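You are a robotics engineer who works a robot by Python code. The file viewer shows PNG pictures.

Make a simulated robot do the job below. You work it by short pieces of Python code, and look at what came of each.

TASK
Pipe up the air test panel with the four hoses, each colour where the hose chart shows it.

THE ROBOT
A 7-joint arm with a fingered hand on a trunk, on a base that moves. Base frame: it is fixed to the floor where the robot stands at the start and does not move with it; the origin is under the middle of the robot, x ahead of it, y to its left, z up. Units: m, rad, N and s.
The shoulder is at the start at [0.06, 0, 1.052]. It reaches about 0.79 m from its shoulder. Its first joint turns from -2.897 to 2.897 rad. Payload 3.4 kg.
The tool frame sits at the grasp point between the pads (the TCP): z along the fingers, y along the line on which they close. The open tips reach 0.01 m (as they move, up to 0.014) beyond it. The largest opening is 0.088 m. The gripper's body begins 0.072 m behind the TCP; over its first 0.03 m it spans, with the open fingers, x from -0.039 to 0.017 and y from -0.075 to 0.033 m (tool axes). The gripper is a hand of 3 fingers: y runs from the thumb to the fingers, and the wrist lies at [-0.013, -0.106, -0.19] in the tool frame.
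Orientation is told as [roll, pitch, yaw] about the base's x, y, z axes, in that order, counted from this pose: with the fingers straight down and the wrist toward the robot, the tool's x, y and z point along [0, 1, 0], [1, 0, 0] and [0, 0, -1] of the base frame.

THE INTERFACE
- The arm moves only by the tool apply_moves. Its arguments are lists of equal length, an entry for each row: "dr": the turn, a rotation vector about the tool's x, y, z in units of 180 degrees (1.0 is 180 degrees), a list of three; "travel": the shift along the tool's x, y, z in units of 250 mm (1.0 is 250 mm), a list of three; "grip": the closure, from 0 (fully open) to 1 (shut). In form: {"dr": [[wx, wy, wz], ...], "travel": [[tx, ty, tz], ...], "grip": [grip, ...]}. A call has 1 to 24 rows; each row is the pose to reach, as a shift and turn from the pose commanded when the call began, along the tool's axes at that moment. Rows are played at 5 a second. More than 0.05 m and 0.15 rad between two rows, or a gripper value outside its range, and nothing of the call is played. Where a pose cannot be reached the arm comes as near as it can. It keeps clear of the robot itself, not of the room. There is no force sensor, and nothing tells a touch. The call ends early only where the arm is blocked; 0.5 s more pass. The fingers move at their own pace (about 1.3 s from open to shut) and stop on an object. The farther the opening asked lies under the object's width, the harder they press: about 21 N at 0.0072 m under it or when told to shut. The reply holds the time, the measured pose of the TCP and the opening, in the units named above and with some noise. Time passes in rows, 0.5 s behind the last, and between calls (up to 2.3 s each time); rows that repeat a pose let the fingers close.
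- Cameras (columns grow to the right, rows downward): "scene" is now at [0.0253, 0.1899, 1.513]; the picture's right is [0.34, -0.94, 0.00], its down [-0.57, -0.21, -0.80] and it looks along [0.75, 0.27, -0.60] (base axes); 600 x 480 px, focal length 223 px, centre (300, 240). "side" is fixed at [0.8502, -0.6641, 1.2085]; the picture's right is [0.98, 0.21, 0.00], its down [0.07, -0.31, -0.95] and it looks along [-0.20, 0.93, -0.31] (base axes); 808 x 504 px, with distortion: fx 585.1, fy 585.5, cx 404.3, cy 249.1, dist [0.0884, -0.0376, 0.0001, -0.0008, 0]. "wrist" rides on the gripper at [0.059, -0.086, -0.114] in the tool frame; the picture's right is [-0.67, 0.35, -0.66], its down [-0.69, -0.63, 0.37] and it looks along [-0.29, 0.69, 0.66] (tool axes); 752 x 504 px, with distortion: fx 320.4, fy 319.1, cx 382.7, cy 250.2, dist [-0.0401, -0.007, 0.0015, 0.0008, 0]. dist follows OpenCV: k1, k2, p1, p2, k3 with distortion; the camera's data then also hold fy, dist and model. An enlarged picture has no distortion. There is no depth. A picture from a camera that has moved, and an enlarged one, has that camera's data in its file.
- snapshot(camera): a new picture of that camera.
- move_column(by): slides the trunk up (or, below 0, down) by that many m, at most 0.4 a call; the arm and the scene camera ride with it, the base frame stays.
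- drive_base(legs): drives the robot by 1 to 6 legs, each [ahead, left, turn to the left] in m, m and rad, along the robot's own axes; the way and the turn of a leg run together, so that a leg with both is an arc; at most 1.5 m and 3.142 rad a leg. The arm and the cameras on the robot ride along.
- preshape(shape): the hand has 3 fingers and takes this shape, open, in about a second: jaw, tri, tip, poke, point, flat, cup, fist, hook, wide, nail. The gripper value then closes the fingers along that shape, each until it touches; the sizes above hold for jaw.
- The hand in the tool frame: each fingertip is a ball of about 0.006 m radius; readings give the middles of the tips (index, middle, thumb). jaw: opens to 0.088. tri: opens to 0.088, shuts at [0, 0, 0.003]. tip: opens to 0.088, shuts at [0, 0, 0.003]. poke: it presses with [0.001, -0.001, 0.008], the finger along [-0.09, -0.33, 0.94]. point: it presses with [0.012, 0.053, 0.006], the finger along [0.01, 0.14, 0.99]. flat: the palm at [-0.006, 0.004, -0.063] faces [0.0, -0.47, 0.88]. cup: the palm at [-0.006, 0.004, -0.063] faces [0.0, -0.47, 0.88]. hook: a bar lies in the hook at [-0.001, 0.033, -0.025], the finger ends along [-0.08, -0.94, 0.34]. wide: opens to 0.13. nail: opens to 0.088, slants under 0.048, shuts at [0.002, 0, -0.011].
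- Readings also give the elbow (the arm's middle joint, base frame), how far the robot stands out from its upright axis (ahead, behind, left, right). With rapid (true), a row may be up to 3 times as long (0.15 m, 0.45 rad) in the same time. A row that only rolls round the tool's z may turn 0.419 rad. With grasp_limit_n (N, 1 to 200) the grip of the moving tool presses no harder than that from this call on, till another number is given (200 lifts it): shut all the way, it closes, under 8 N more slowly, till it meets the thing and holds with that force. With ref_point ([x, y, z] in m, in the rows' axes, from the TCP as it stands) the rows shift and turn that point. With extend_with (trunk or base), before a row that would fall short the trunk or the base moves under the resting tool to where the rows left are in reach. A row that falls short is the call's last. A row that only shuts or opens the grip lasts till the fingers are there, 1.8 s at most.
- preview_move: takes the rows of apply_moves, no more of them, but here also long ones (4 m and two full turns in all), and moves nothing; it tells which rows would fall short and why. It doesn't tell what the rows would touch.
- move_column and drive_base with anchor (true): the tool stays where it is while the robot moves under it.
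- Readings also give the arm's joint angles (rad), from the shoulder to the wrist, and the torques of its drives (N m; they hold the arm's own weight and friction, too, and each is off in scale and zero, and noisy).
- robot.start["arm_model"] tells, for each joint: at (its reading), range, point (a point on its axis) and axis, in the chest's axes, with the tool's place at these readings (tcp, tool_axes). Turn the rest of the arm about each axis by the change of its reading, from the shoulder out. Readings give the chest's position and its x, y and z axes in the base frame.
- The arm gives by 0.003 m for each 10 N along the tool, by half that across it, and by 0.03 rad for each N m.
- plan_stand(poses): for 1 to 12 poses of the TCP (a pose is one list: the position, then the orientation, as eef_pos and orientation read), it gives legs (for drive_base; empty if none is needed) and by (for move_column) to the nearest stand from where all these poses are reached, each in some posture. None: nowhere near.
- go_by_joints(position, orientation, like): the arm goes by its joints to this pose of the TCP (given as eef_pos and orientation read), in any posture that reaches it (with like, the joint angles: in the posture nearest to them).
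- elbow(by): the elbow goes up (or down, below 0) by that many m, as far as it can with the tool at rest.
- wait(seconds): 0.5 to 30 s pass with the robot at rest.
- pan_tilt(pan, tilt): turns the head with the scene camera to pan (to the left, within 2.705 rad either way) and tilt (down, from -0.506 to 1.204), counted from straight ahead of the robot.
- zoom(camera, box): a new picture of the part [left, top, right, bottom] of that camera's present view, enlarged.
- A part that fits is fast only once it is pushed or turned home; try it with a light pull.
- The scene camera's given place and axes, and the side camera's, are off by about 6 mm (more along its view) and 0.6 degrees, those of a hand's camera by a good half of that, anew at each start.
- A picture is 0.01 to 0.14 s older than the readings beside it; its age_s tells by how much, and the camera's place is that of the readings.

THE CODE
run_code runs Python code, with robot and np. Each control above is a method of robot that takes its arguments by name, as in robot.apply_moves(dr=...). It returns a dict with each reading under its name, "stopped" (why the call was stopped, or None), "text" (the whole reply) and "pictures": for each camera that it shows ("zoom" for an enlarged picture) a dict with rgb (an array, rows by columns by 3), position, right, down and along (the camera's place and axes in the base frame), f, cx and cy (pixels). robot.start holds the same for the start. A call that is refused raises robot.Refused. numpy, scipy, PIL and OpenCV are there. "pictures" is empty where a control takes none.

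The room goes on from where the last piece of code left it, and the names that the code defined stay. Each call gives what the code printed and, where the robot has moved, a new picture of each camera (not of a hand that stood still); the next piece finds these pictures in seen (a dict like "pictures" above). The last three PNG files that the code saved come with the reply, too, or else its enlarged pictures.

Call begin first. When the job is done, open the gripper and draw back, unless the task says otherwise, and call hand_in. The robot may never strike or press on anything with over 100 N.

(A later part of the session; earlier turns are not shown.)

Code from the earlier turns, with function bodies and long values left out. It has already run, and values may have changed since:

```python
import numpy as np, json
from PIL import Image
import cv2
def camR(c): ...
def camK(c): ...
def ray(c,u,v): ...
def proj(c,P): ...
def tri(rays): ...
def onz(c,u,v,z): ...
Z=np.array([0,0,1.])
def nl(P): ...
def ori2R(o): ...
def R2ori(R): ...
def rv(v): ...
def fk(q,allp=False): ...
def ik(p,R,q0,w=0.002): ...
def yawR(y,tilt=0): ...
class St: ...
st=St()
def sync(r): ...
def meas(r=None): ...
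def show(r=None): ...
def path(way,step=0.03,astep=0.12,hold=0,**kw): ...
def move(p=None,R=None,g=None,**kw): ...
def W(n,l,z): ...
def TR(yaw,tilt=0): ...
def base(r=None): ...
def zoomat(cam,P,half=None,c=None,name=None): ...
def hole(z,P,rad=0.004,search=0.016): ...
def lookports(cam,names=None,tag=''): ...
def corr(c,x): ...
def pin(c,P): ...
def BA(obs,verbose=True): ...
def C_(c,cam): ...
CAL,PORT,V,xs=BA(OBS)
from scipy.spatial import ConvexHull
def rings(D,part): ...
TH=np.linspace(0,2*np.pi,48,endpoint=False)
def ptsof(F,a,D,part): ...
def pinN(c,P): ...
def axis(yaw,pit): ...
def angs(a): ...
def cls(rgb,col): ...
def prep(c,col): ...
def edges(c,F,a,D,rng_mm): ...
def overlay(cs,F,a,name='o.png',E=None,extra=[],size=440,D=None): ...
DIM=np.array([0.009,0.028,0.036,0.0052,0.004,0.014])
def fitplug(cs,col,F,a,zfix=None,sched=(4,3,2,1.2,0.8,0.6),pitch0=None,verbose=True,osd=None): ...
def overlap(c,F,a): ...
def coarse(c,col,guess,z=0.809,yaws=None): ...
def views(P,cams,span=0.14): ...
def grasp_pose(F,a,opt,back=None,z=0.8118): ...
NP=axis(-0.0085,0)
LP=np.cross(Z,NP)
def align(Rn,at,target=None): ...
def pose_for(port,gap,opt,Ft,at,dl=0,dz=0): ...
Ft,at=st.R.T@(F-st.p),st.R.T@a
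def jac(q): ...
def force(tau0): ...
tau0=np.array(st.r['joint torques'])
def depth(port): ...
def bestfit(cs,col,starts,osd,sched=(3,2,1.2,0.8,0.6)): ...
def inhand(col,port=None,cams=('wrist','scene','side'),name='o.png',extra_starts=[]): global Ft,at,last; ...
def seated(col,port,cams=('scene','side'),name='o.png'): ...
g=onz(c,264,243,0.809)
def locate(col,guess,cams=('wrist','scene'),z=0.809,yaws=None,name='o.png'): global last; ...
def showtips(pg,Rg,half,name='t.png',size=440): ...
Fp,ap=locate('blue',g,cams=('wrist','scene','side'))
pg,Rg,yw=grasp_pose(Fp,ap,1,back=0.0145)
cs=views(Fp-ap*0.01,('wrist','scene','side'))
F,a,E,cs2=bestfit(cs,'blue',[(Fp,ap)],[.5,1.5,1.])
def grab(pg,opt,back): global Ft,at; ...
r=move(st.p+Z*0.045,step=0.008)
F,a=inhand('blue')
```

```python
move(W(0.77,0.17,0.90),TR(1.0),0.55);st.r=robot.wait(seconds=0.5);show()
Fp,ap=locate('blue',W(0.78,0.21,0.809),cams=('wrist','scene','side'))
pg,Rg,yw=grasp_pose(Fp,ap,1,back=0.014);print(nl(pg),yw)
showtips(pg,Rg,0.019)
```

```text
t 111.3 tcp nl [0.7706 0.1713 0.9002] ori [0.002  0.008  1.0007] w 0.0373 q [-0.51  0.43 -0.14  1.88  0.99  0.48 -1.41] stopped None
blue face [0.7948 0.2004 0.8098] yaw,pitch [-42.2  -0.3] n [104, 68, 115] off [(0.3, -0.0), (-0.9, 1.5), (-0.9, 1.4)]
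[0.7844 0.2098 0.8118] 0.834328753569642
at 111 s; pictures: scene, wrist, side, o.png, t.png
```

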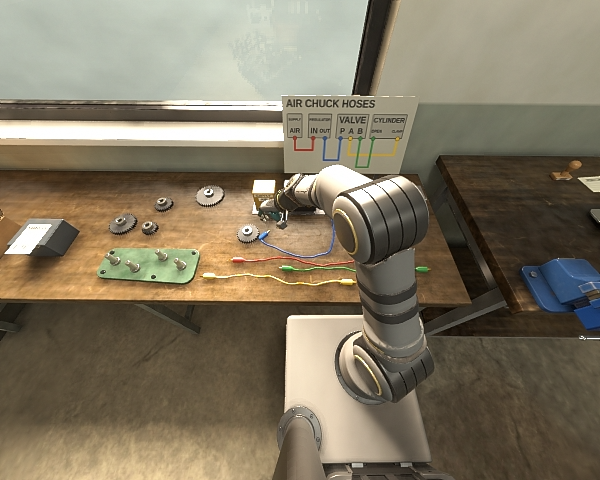

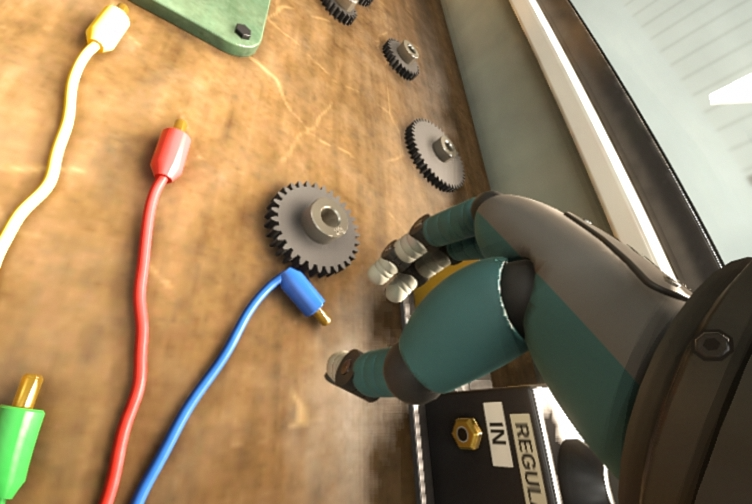

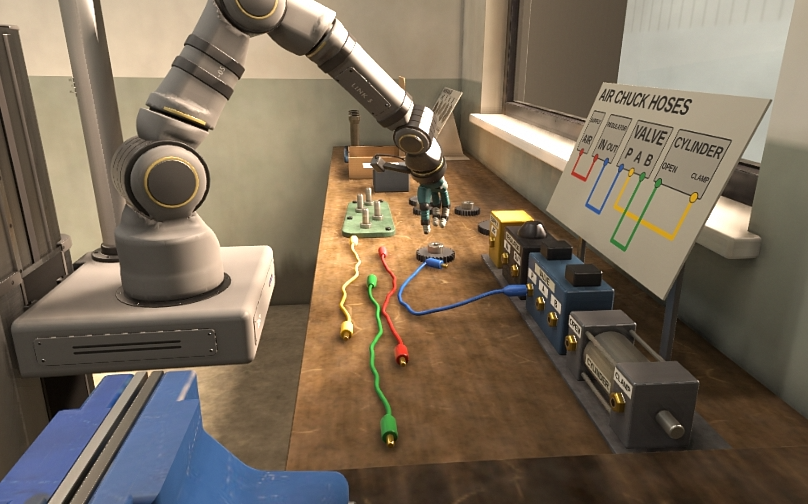

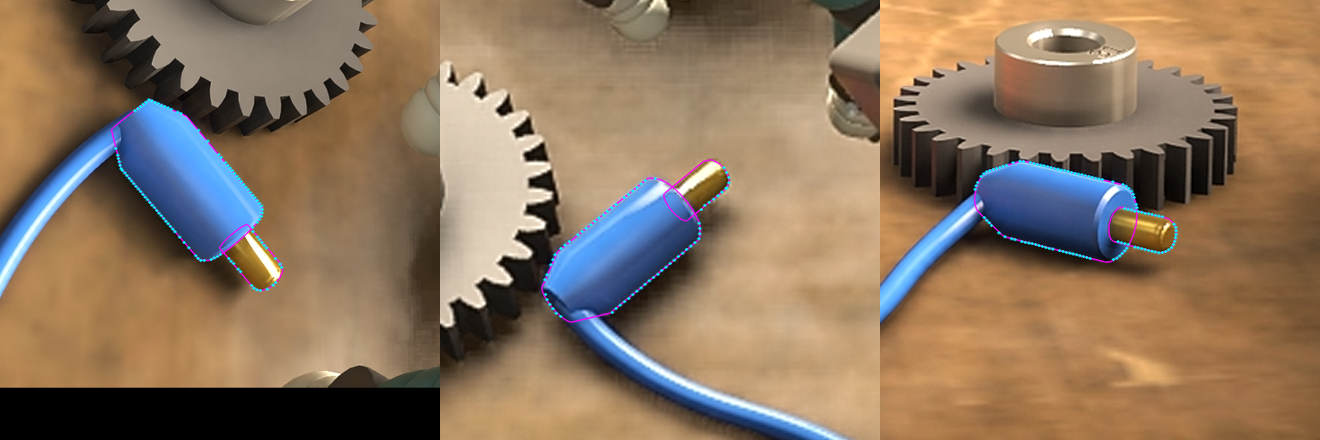

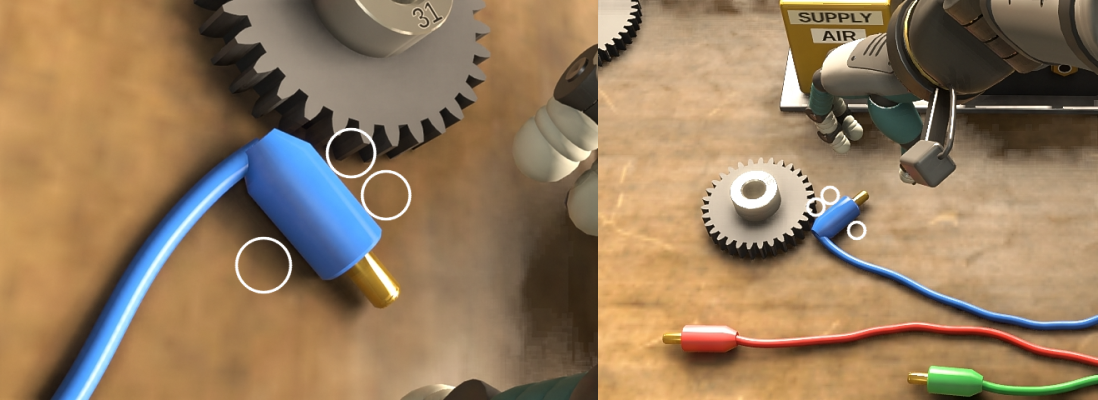

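```python
cw=C_(seen['wrist'],'wrist');cs_=C_(seen['side'],'side')
Ge=W(0.785,0.269,0.81)
zs=views(Ge,('wrist','side','scene'),span=0.16)
for z,nm in zip(zs,'abc'):
    im=z['rgb'].copy()
    for zz,rad in ((0.812,0.04),(0.800,0.04)):
        u=pinN(z,np.array([W(0.785+rad*np.cos(t),0.269+rad*np.sin(t),zz) for t in TH]));cv2.polylines(im,[np.round(u).astype(np.int32)],True,(255,0,255),1,cv2.LINE_AA)
    Image.fromarray(im).save(nm+'.png')
```

```text
at 111 s; pictures: a.png, b.png, c.png
```

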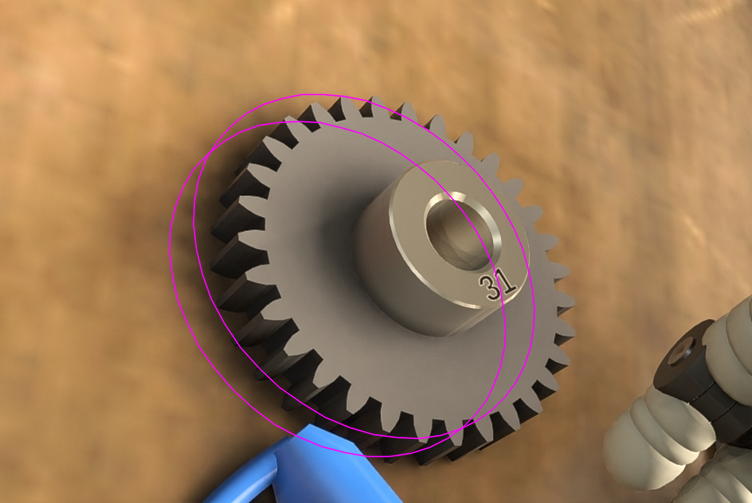

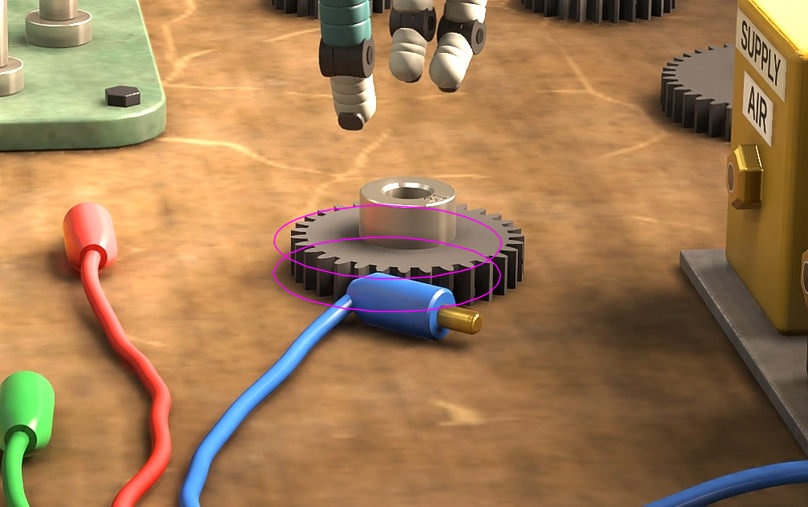

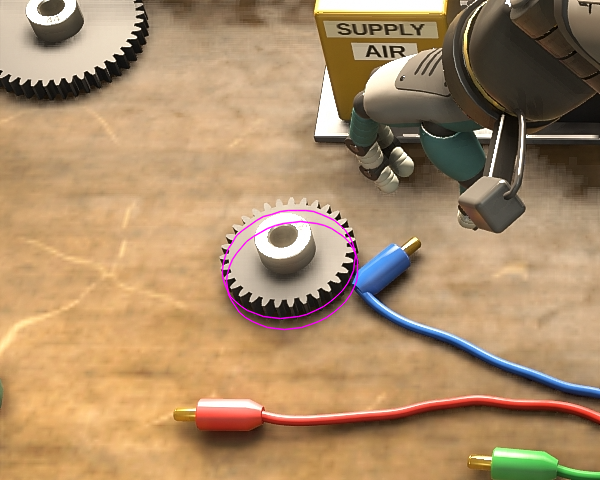

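```python
pg=Fp-axis(angs(ap)[0],0)*0.009;pg[2]=0.8112;Rg=TR(np.radians(33))
r=move(pg+Z*0.04,Rg,0.67,hold=2)
r=move(pg,step=0.006,hold=1);show()
r=move(g=1.0,hold=3,grasp_limit_n=4); print(r['gripper_width'],r['fingertips'])
z=zoomat('side',st.p,name='a.png')
r=path([(pg+W(-0.003,-0.02,0.002),TR(np.radians(40)),None),(pg+W(0.0,-0.075,0.002),TR(np.radians(75)),None),(pg+W(0.0,-0.075,0.0),None,None)],step=0.008,astep=0.08,hold=1);show();print(r['gripper_width'],r['fingertips'])
z=zoomat('side',st.p,name='b.png')
r=move(g=0.6,hold=2)
move(st.p+Z*0.07,step=0.015,hold=2)
Fp,ap=locate('blue',st.p*[1,1,0]+Z*0.809,cams=('wrist','scene','side'))
```

```text
t 115.0 tcp nl [0.7887 0.2052 0.8099] ori [-0.005   0.001   0.5727] w 0.0288 q [-0.52  0.7   0.04  1.81  1.06 -0.01 -1.09] stopped None
0.0123 [[0.0048, 0.0124, 0.0037], [-0.0083, 0.0112, 0.0046], [-0.0004, -0.0131, 0.002]]
t 119.4 tcp nl [0.7901 0.1307 0.8101] ori [0.003  0.005  1.3077] w 0.0112 q [ 0.1   0.8   0.42  1.71  0.64  0.48 -1.68] stopped None
0.0112 [[0.0048, 0.0124, 0.0037], [-0.0097, 0.011, 0.0042], [0.0001, -0.0125, 0.0032]]
Traceback (most recent call last):
  File "code32", line 11, in <module>
    Fp,ap=locate('blue',st.p*[1,1,0]+Z*0.809,cams=('wrist','scene','side'))
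          ~~~~~~^^^^^^^^^^^^^^^^^^^^^^^^^^^^^^^^^^^^^^^^^^^^^^^^^^^^^^^^^^^
  File "code27", line 4, in locate
    cs=views(guess,cams);F,a=coarse(cs[0],col,guess,z,yaws);M=F-a*0.016
                         ^^^
TypeError: cannot unpack non-iterable NoneType object
at 123 s; pictures: scene, wrist, side, a.png, b.png
```

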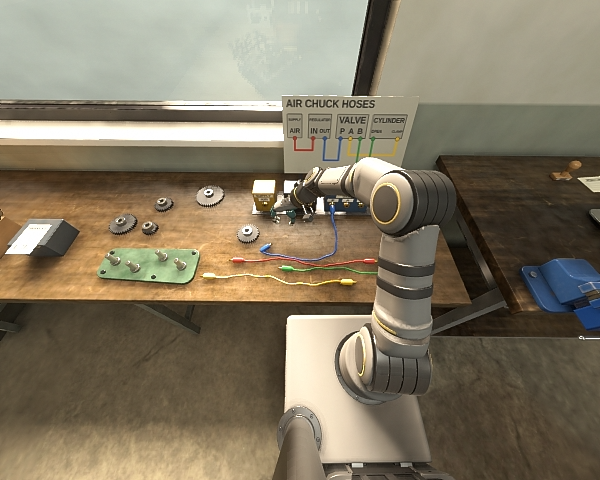

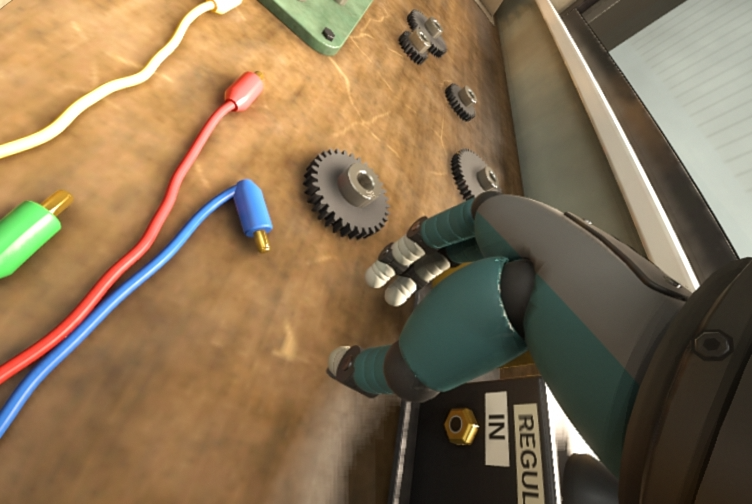

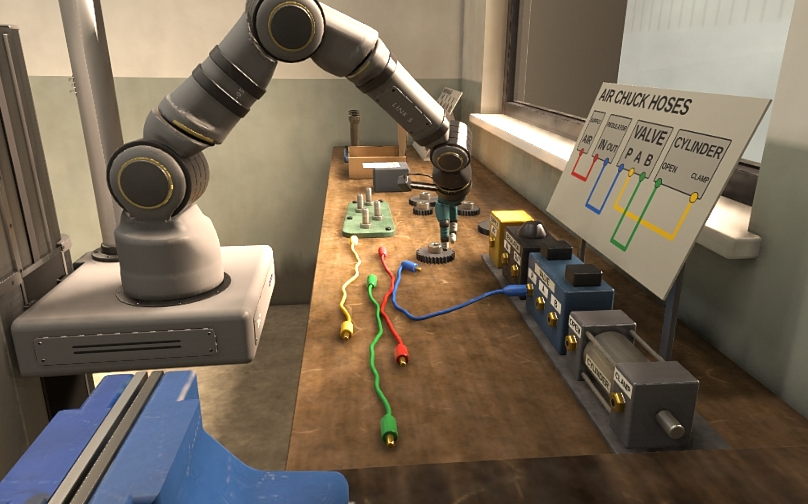

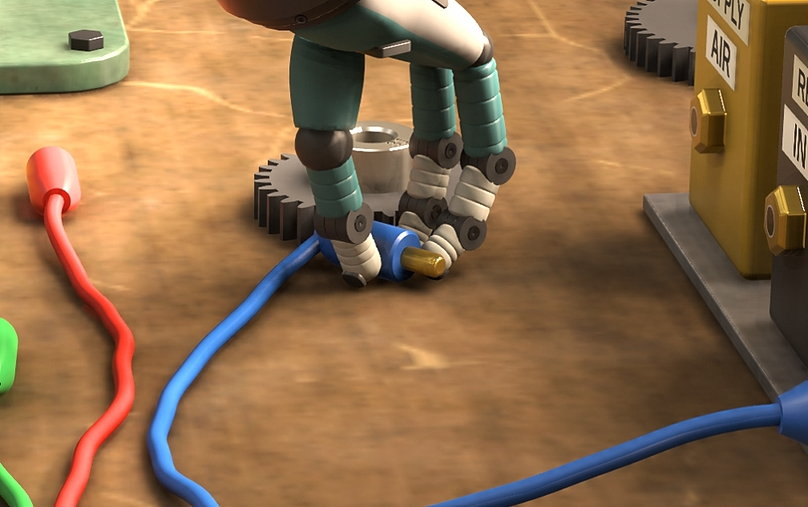

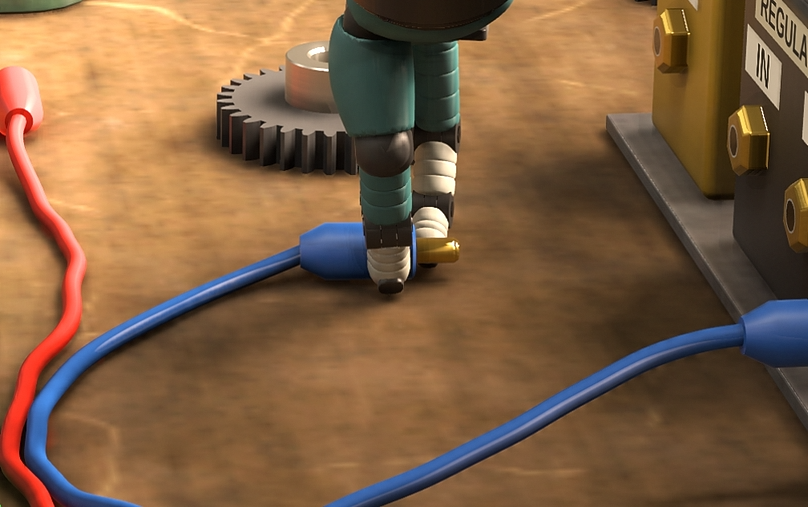

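```python
c=C_(seen['scene'],'scene');g=onz(c,265,248,0.809);print(nl(g))
move(g+Z*0.075+W(0.015,0,0),TR(0.7),0.67);st.r=robot.wait(seconds=0.5);show()
Fp,ap=locate('blue',g,cams=('wrist','side'))
pg,Rg,yw=grasp_pose(Fp,ap,1,back=0.015,z=0.811);print(nl(pg),yw)
showtips(pg,Rg,0.021)
```

```text
[0.7303 0.2025 0.809 ]
t 125.0 tcp nl [0.7466 0.2034 0.8828] ori [-0.004   0.003   0.6997] w 0.0285 q [-0.58  0.4  -0.02  1.99  0.62  0.13 -0.71] stopped None
blue face [0.7235 0.2172 0.8056] yaw,pitch [105.5 -11.5] n [9, 44] off [(0.0, -0.0), (-0.1, 0.0)]
[0.7275 0.2027 0.811 ] -2.8716671236558273
at 125 s; pictures: scene, wrist, side, o.png, t.png
```

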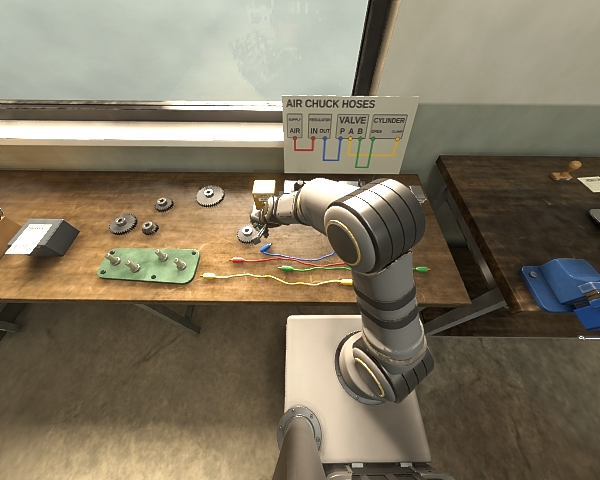

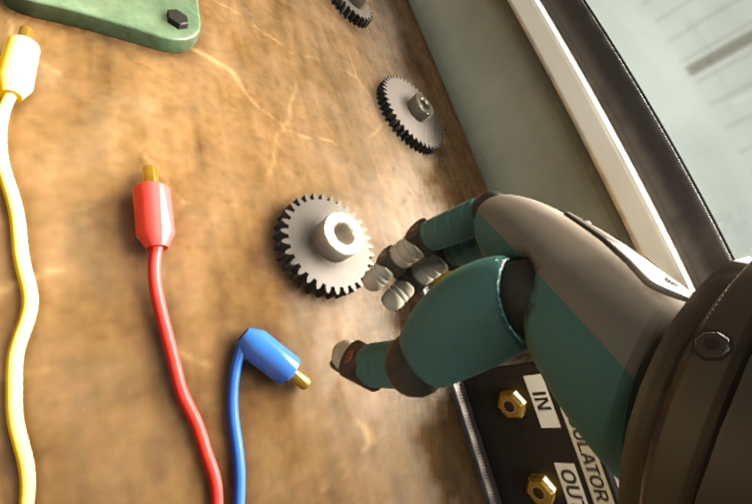

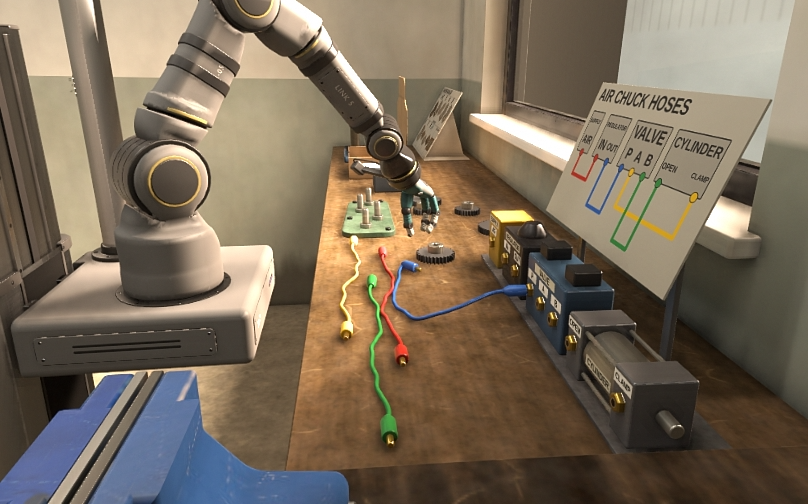

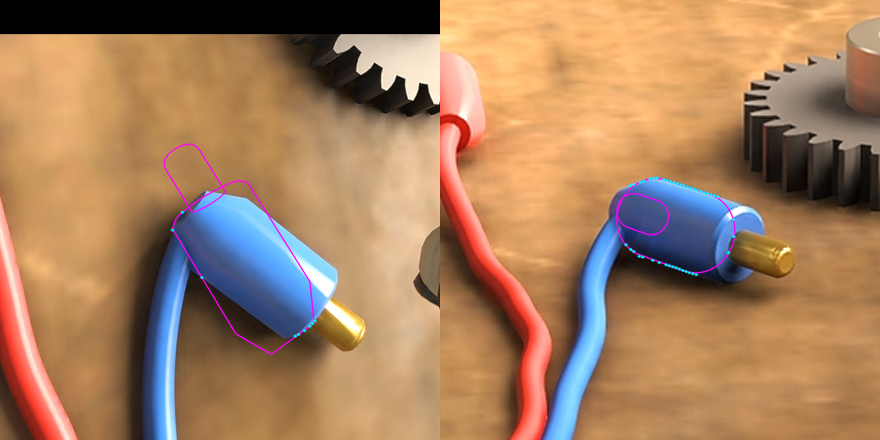

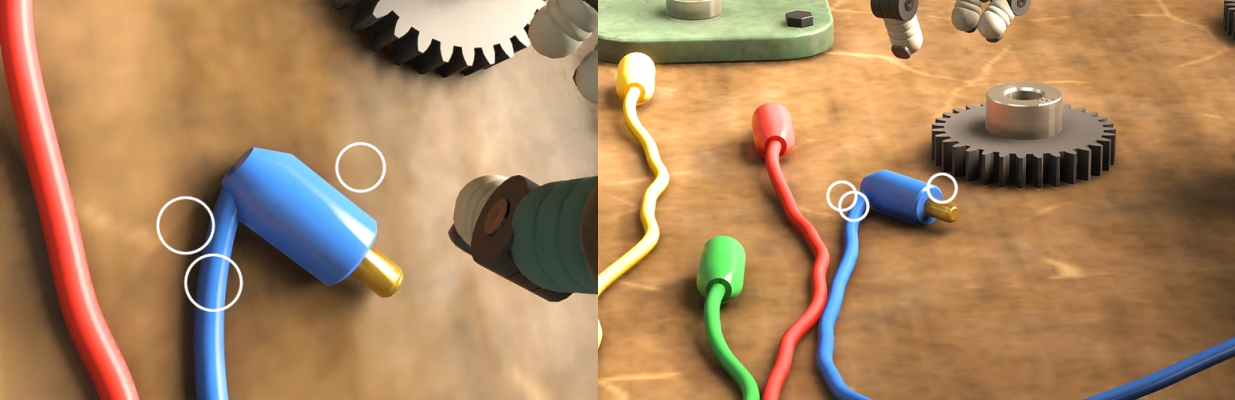

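```python
def overlap(c,F,a):
    H,Wd=c['rgb'].shape[:2]
    u=pinN(c,ptsof(F,a,DIM,0));m=np.zeros((H,Wd),np.uint8);cv2.fillConvexPoly(m,np.round(u[ConvexHull(u).vertices]).astype(np.int32),1)
    return c['m'][0][m>0].sum()/max(1,m.sum())
def locate(col,guess,cams=('wrist','side'),z=0.809,hint=None,name='o.png'):
    global last
    cs=views(guess,cams);F,a=coarse(cs[0],col,guess,z,None);M=F-a*0.016;y=angs(a)[0]
    ys=[y,y+np.pi,y+0.25,y-0.25,y+np.pi+.25,y+np.pi-.25] if hint is None else [hint,hint+0.2,hint-0.2]
    F,a,E,cs2=bestfit(cs,col,[(M+axis(y,0)*0.016,axis(y,0)) for y in ys],[0.5 if c=='wrist' else 1.5 for c in cams],sched=(4,3,2,1.2,0.8,0.6));overlay(cs2,F,a,name,E);last=(cs2,F,a)
    return F,a
Fp,ap=locate('blue',g,cams=('wrist','side'))
pg,Rg,yw=grasp_pose(Fp,ap,1,back=0.015,z=0.811);print(nl(pg),yw)
showtips(pg,Rg,0.021)
```

```text
blue face [0.74   0.1902 0.8076] yaw,pitch [-49.5  -0.4] n [41, 74] off [(-0.1, -0.0), (0.6, 0.0)]
[0.7303 0.2016 0.811 ] 0.7066415668834409
at 125 s; pictures: o.png, t.png
```

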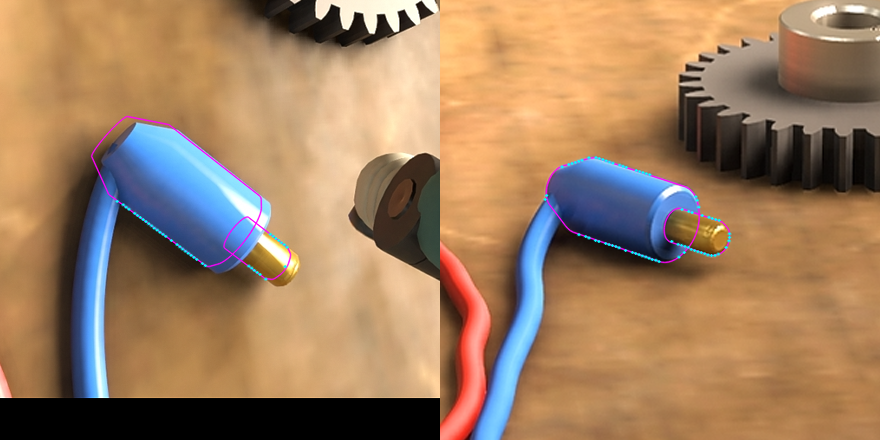

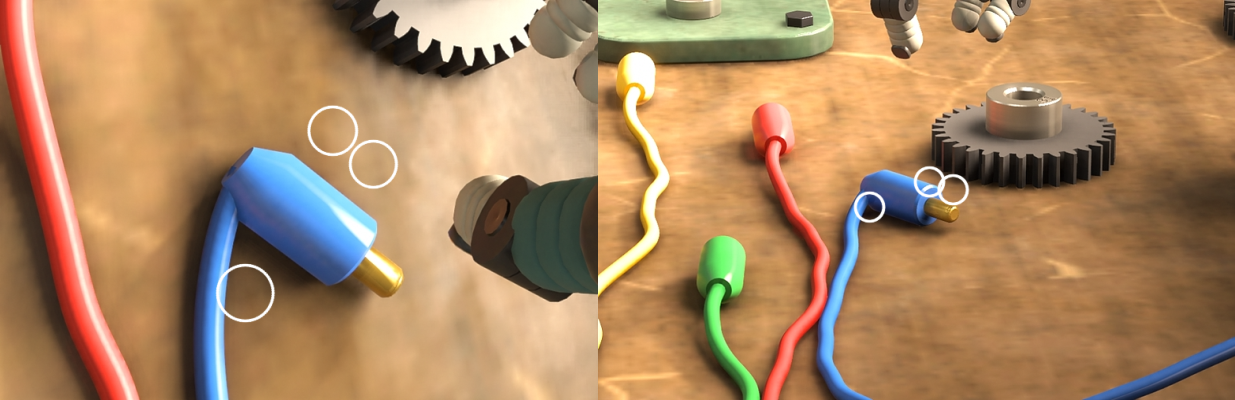

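```python
def cls(rgb,col):
    h,s,v=cv2.split(cv2.cvtColor(cv2.GaussianBlur(rgb,(0,0),0.8).astype(np.float32)/255,cv2.COLOR_RGB2HSV))
    return {'blue':(h>200)&(h<240)&(s>0.22)&(v>0.12),'green':(h>90)&(h<152)&(s>0.22)&(v>0.08),'red':((h<13)|(h>340))&(s>0.3)&(v>0.12),'yellow':(h>39)&(h<66)&(s>0.2)&(v>0.25),'brass':(h>34)&(h<60)&(s>0.5)&(v>0.15)}[col]
def bestfit(cs,col,starts,osd,sched=(3,2,1.2,0.8,0.6)):
    best=None
    def tryit(F0,a0,sc):
        nonlocal best
        F,a,E,cs2=fitplug(cs,col,F0,a0,osd=osd,sched=sc,verbose=False);n=sum(len(e) for e in E)
        if best is None or n>best[0]: best=(n,F,a,E,cs2)
    for F0,a0 in starts: tryit(F0,a0,sched)
    _,F1,a1,_,_=best
    for d in (0,0.002,-0.002): tryit(F1+a1*d,a1,(3,2.5,2,1.2,0.8,0.6))
    n,F,a,E,cs2=best
    print(col,'face',nl(F),'yaw,pitch',np.degrees(angs(a)).round(1),'n',[len(e) for e in E],'off',[(round((c2['cx']-c['cx'])/c['f']*1e3*((F-c['position'])@c['along']),1),round((c2['cy']-c['cy'])/c['f']*1e3*((F-c['position'])@c['along']),1)) for c,c2 in zip(cs,cs2)])
    return F,a,E,cs2
Fp,ap=locate('blue',g,cams=('wrist','side'),hint=np.radians(-50))
pg,Rg,yw=grasp_pose(Fp,ap,1,back=0.0145,z=0.811);print(nl(pg),yw)
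showtips(pg+Rg[:,1]*0.0015,Rg,0.021)
```

```text
blue face [0.7405 0.1881 0.8098] yaw,pitch [-50.   -0.1] n [108, 90] off [(0.1, -0.2), (-0.3, 1.4)]
[0.7312 0.1993 0.811 ] 0.6981137527629477
at 125 s; pictures: o.png, t.png
```

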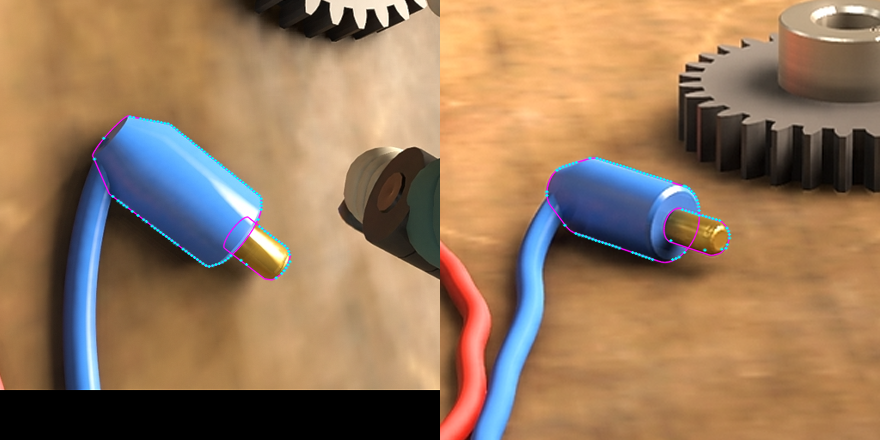

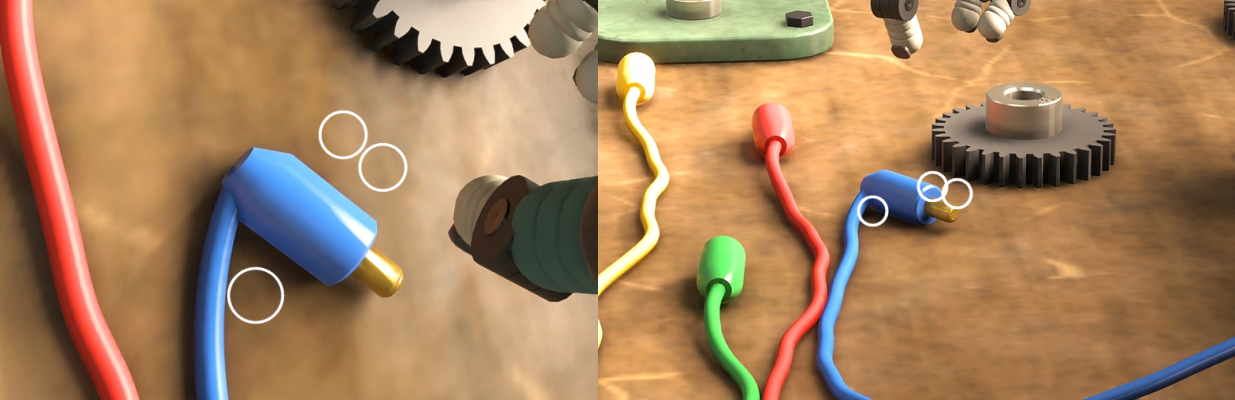

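```python
def grab(pg,opt,back,lim=6,pre=None):
    global Ft,at
    r=move(pg if pre is None else pg+pre,step=0.006,hold=1)
    if pre is not None: r=move(pg)
    show()
    r=move(g=1.0,hold=3,grasp_limit_n=lim); print(r['gripper_width'],r['fingertips'])
    sg=-1 if opt==1 else 1
    Ft=np.array([sg*back,0,0.002]);at=np.array([sg*1.,0,0])
move(pg+Rg[:,1]*0.0015+Z*0.03,Rg)
grab(pg,1,0.0145,pre=Rg[:,1]*0.0015)
r=move(st.p+Z*0.012,step=0.004,hold=1); show()
F,a=inhand('blue',cams=('wrist','side'))
```

```text
t 128.0 tcp nl [0.7317 0.199  0.8107] ori [-0.004   0.002   0.6997] w 0.0285 q [-0.28  0.61  0.34  2.03  0.57 -0.13 -0.79] stopped None
0.0088 [[0.0061, 0.0104, 0.0038], [-0.0089, 0.0109, 0.0038], [0.0002, -0.0145, 0.0028]]
t 130.5 tcp nl [0.7326 0.2009 0.8233] ori [-0.004   0.003   0.6997] w 0.0085 q [-0.31  0.56  0.3   2.04  0.59 -0.09 -0.79] stopped None
blue face [0.7407 0.1887 0.8204] yaw,pitch [-51.4  -0.3] n [60, 64] off [(0.9, -0.1), (-0.2, 0.0)]
  in tool [-0.0142  0.0005  0.0026] [-0.9997 -0.025   0.0046] tips [[0.0061, 0.0104, 0.0038], [-0.0089, 0.0109, 0.0038], [0.0002, -0.0145, 0.0028]]
at 130 s; pictures: scene, wrist, side, o.png
```

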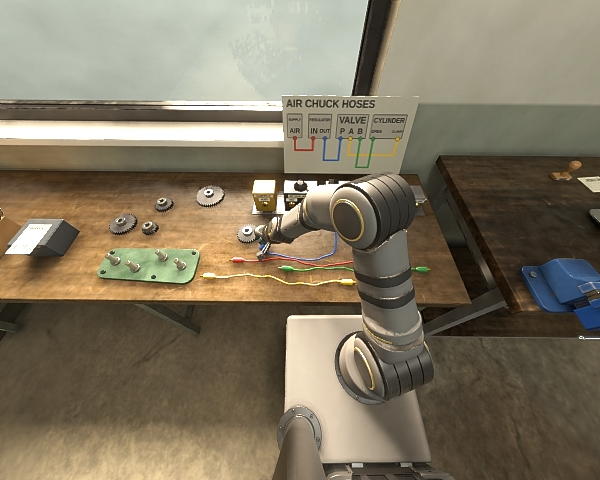

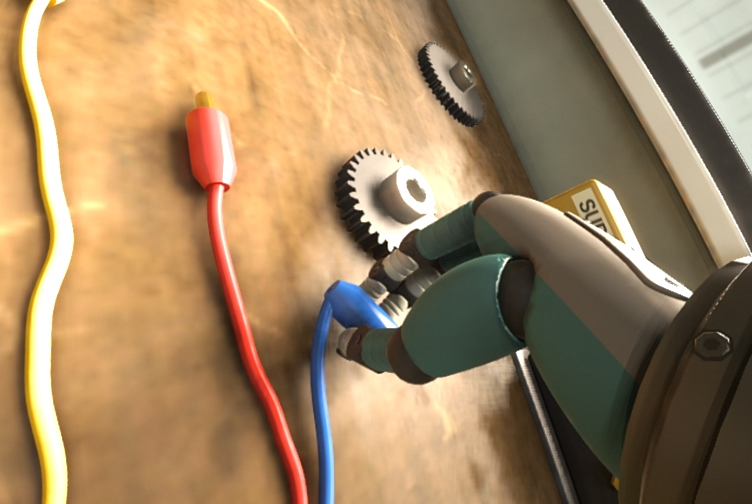

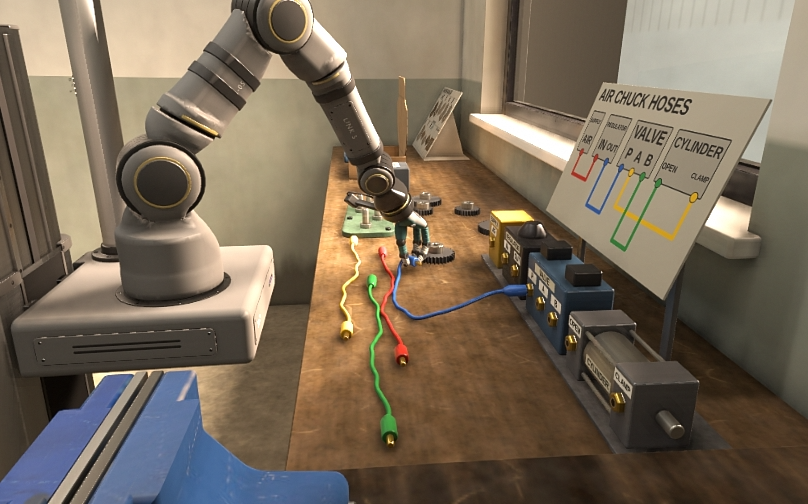

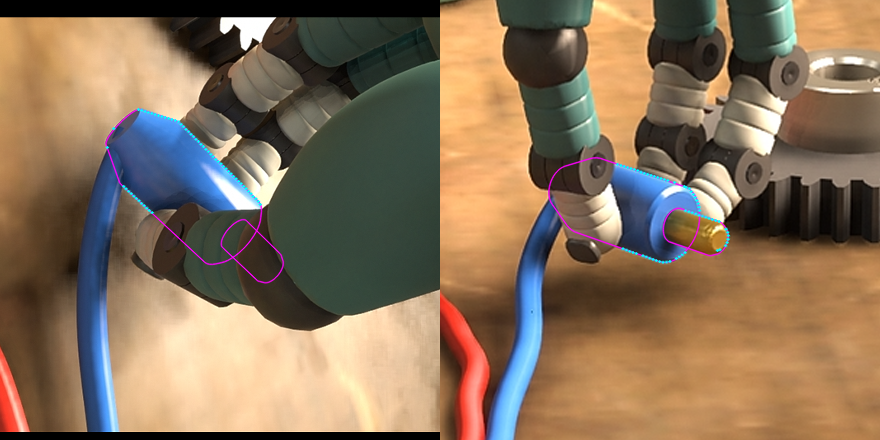

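```python
p1,R1=pose_for('OUT',0.03,1,Ft,at)
path([(W(0.76,0.15,0.832),TR(1.1),None),(p1-NP*0.03-Z*0.005+LP*0.01,TR(1.5),None),(p1,R1,None)],step=0.012,astep=0.06,hold=2);show()
F,a=inhand('blue','OUT')
```

```text
t 135.0 tcp nl [0.8485 0.0444 0.8513] ori [-0.007   0.002   1.5847] w 0.0086 q [ 0.42  1.03  0.73  1.28  0.04  0.96 -1.6 ] stopped None
blue face [0.8633 0.044  0.8488] yaw,pitch [-2.   0.2] n [74, 62, 88] off [(-0.5, -0.0), (-0.2, -0.1), (0.0, -0.0)]
  in tool [-0.0159  0.0004  0.0038] [-0.9987 -0.0516  0.0014] tips [[0.0061, 0.0104, 0.0038], [-0.0089, 0.0102, 0.0048], [0.0007, -0.0139, 0.0027]]
  tip - port (n,l,z) mm [-14.3   -0.45  -1.12]
at 135 s; pictures: scene, wrist, side, o.png
```

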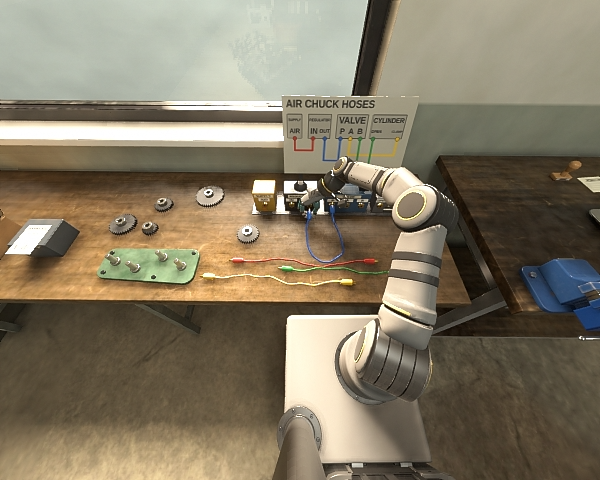

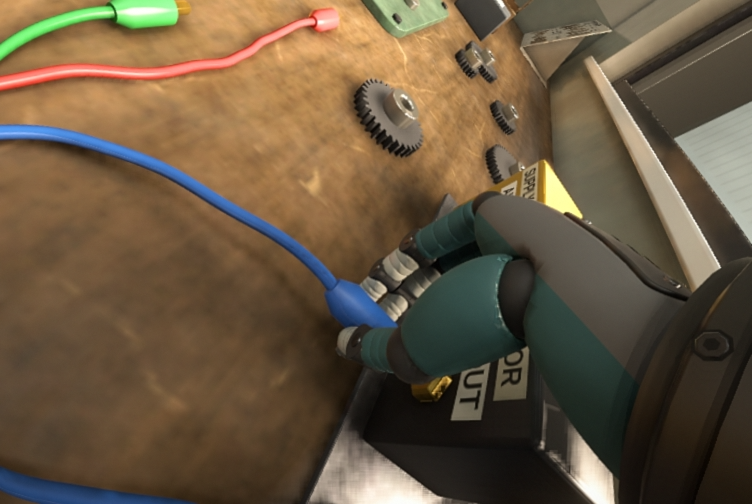

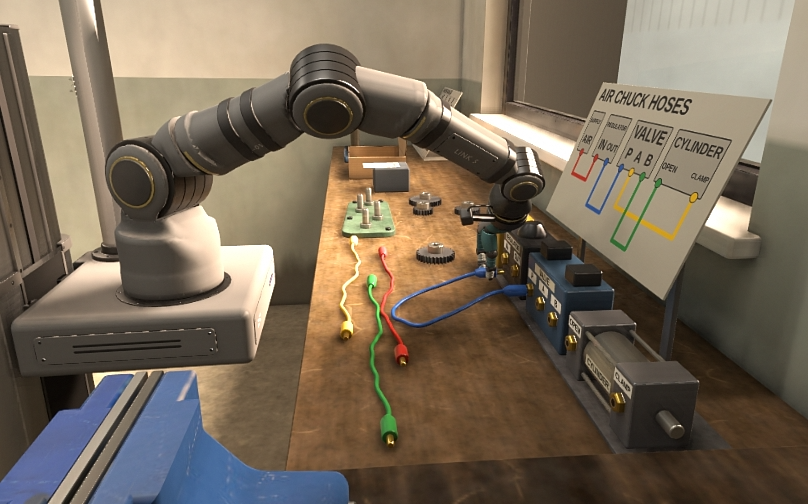

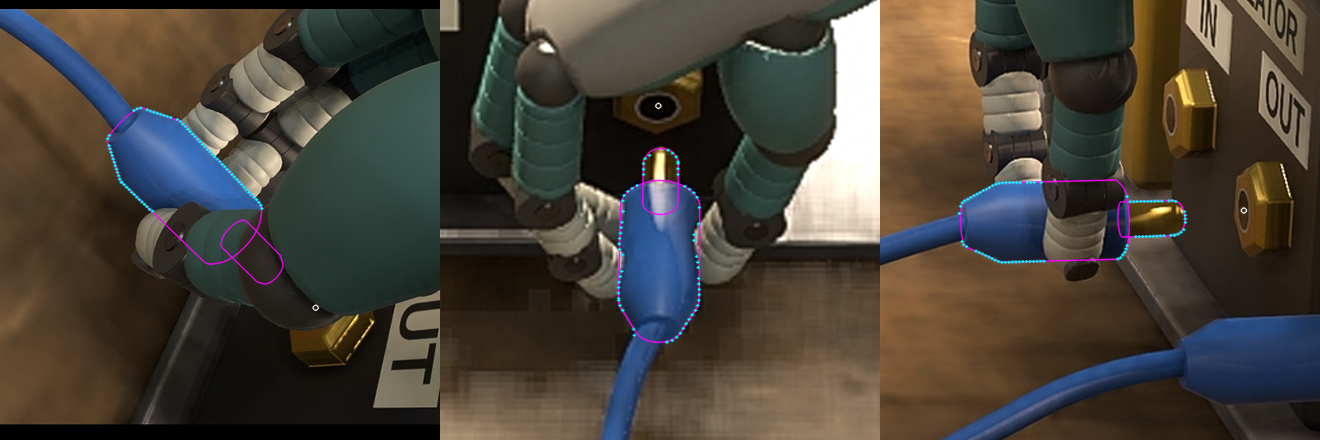

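```python
def enter(col,port,opt,cams=('wrist','scene','side')):
    global tau0
    for k in range(3):
        p1,R1=pose_for(port,0.0185,opt,Ft,at)
        move(p1,R1,step=0.004,astep=0.04,hold=1)
        F,a=inhand(col,port,cams,name='a.png');d=F+a*DIM[5]-PORT[port]
        if np.hypot(d@LP,d[2])<0.0007 and a@NP>np.cos(0.05): break
    tau0=np.array(st.r['joint torques'])
    move(st.p+NP*(0.003-d@NP)-LP*(d@LP)-Z*d[2],step=0.003,hold=1);print('force',force(tau0))
    F,a=inhand(col,port,cams,name='b.png')
enter('blue','OUT',1)
r=move(g=1.0,hold=2,grasp_limit_n=14);print(r['gripper_width'],force(tau0))
F,a=inhand('blue','OUT',name='c.png')
```

```text
blue face [0.8728 0.0428 0.8513] yaw,pitch [-0.7 -0.1] n [76, 61, 82] off [(-0.2, 1.0), (-0.8, 0.0), (-0.1, -0.0)]
  in tool [-0.0156 -0.0008  0.0025] [-0.9985 -0.0551  0.0026] tips [[0.0061, 0.0104, 0.0038], [-0.0089, 0.0102, 0.0048], [0.0007, -0.0139, 0.0027]]
  tip - port (n,l,z) mm [-4.7  -1.2   1.33]
blue face [0.8737 0.0439 0.8497] yaw,pitch [-0.3 -0. ] n [76, 61, 80] off [(0.3, 0.6), (-0.1, 0.2), (-0.1, -0.0)]
  in tool [-0.0162 -0.0009  0.0028] [-0.9986 -0.0525  0.0031] tips [[0.0061, 0.0104, 0.0038], [-0.0089, 0.0102, 0.0048], [0.0007, -0.0139, 0.0027]]
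  tip - port (n,l,z) mm [-3.88 -0.02 -0.28]
force [ 0.5 -0.6  0.2]
blue face [0.8799 0.0436 0.85  ] yaw,pitch [0.5 0.1] n [73, 62, 68] off [(0.3, 0.3), (-0.3, 0.3), (-0.0, -0.0)]
  in tool [-0.0156 -0.0011  0.0027] [-0.9993 -0.0382  0.0007] tips [[0.0061, 0.0104, 0.0038], [-0.0088, 0.0107, 0.0045], [0.0007, -0.0139, 0.0027]]
  tip - port (n,l,z) mm [ 2.37 -0.06  0.13]
0.0088 [-0.4 -1.4  0.9]
blue face [0.8802 0.0441 0.8502] yaw,pitch [-0.1 -1. ] n [75, 46, 69] off [(0.4, 0.4), (-0.2, 0.2), (-0.1, 0.0)]
  in tool [-0.0159 -0.0006  0.0025] [-0.9986 -0.0481  0.0209] tips [[0.0055, 0.0105, 0.0032], [-0.0097, 0.011, 0.0047], [0.0011, -0.0128, 0.003]]
  tip - port (n,l,z) mm [ 2.64  0.29 -0.02]
at 139 s; pictures: scene, wrist, side, a.png, b.png, c.png
```

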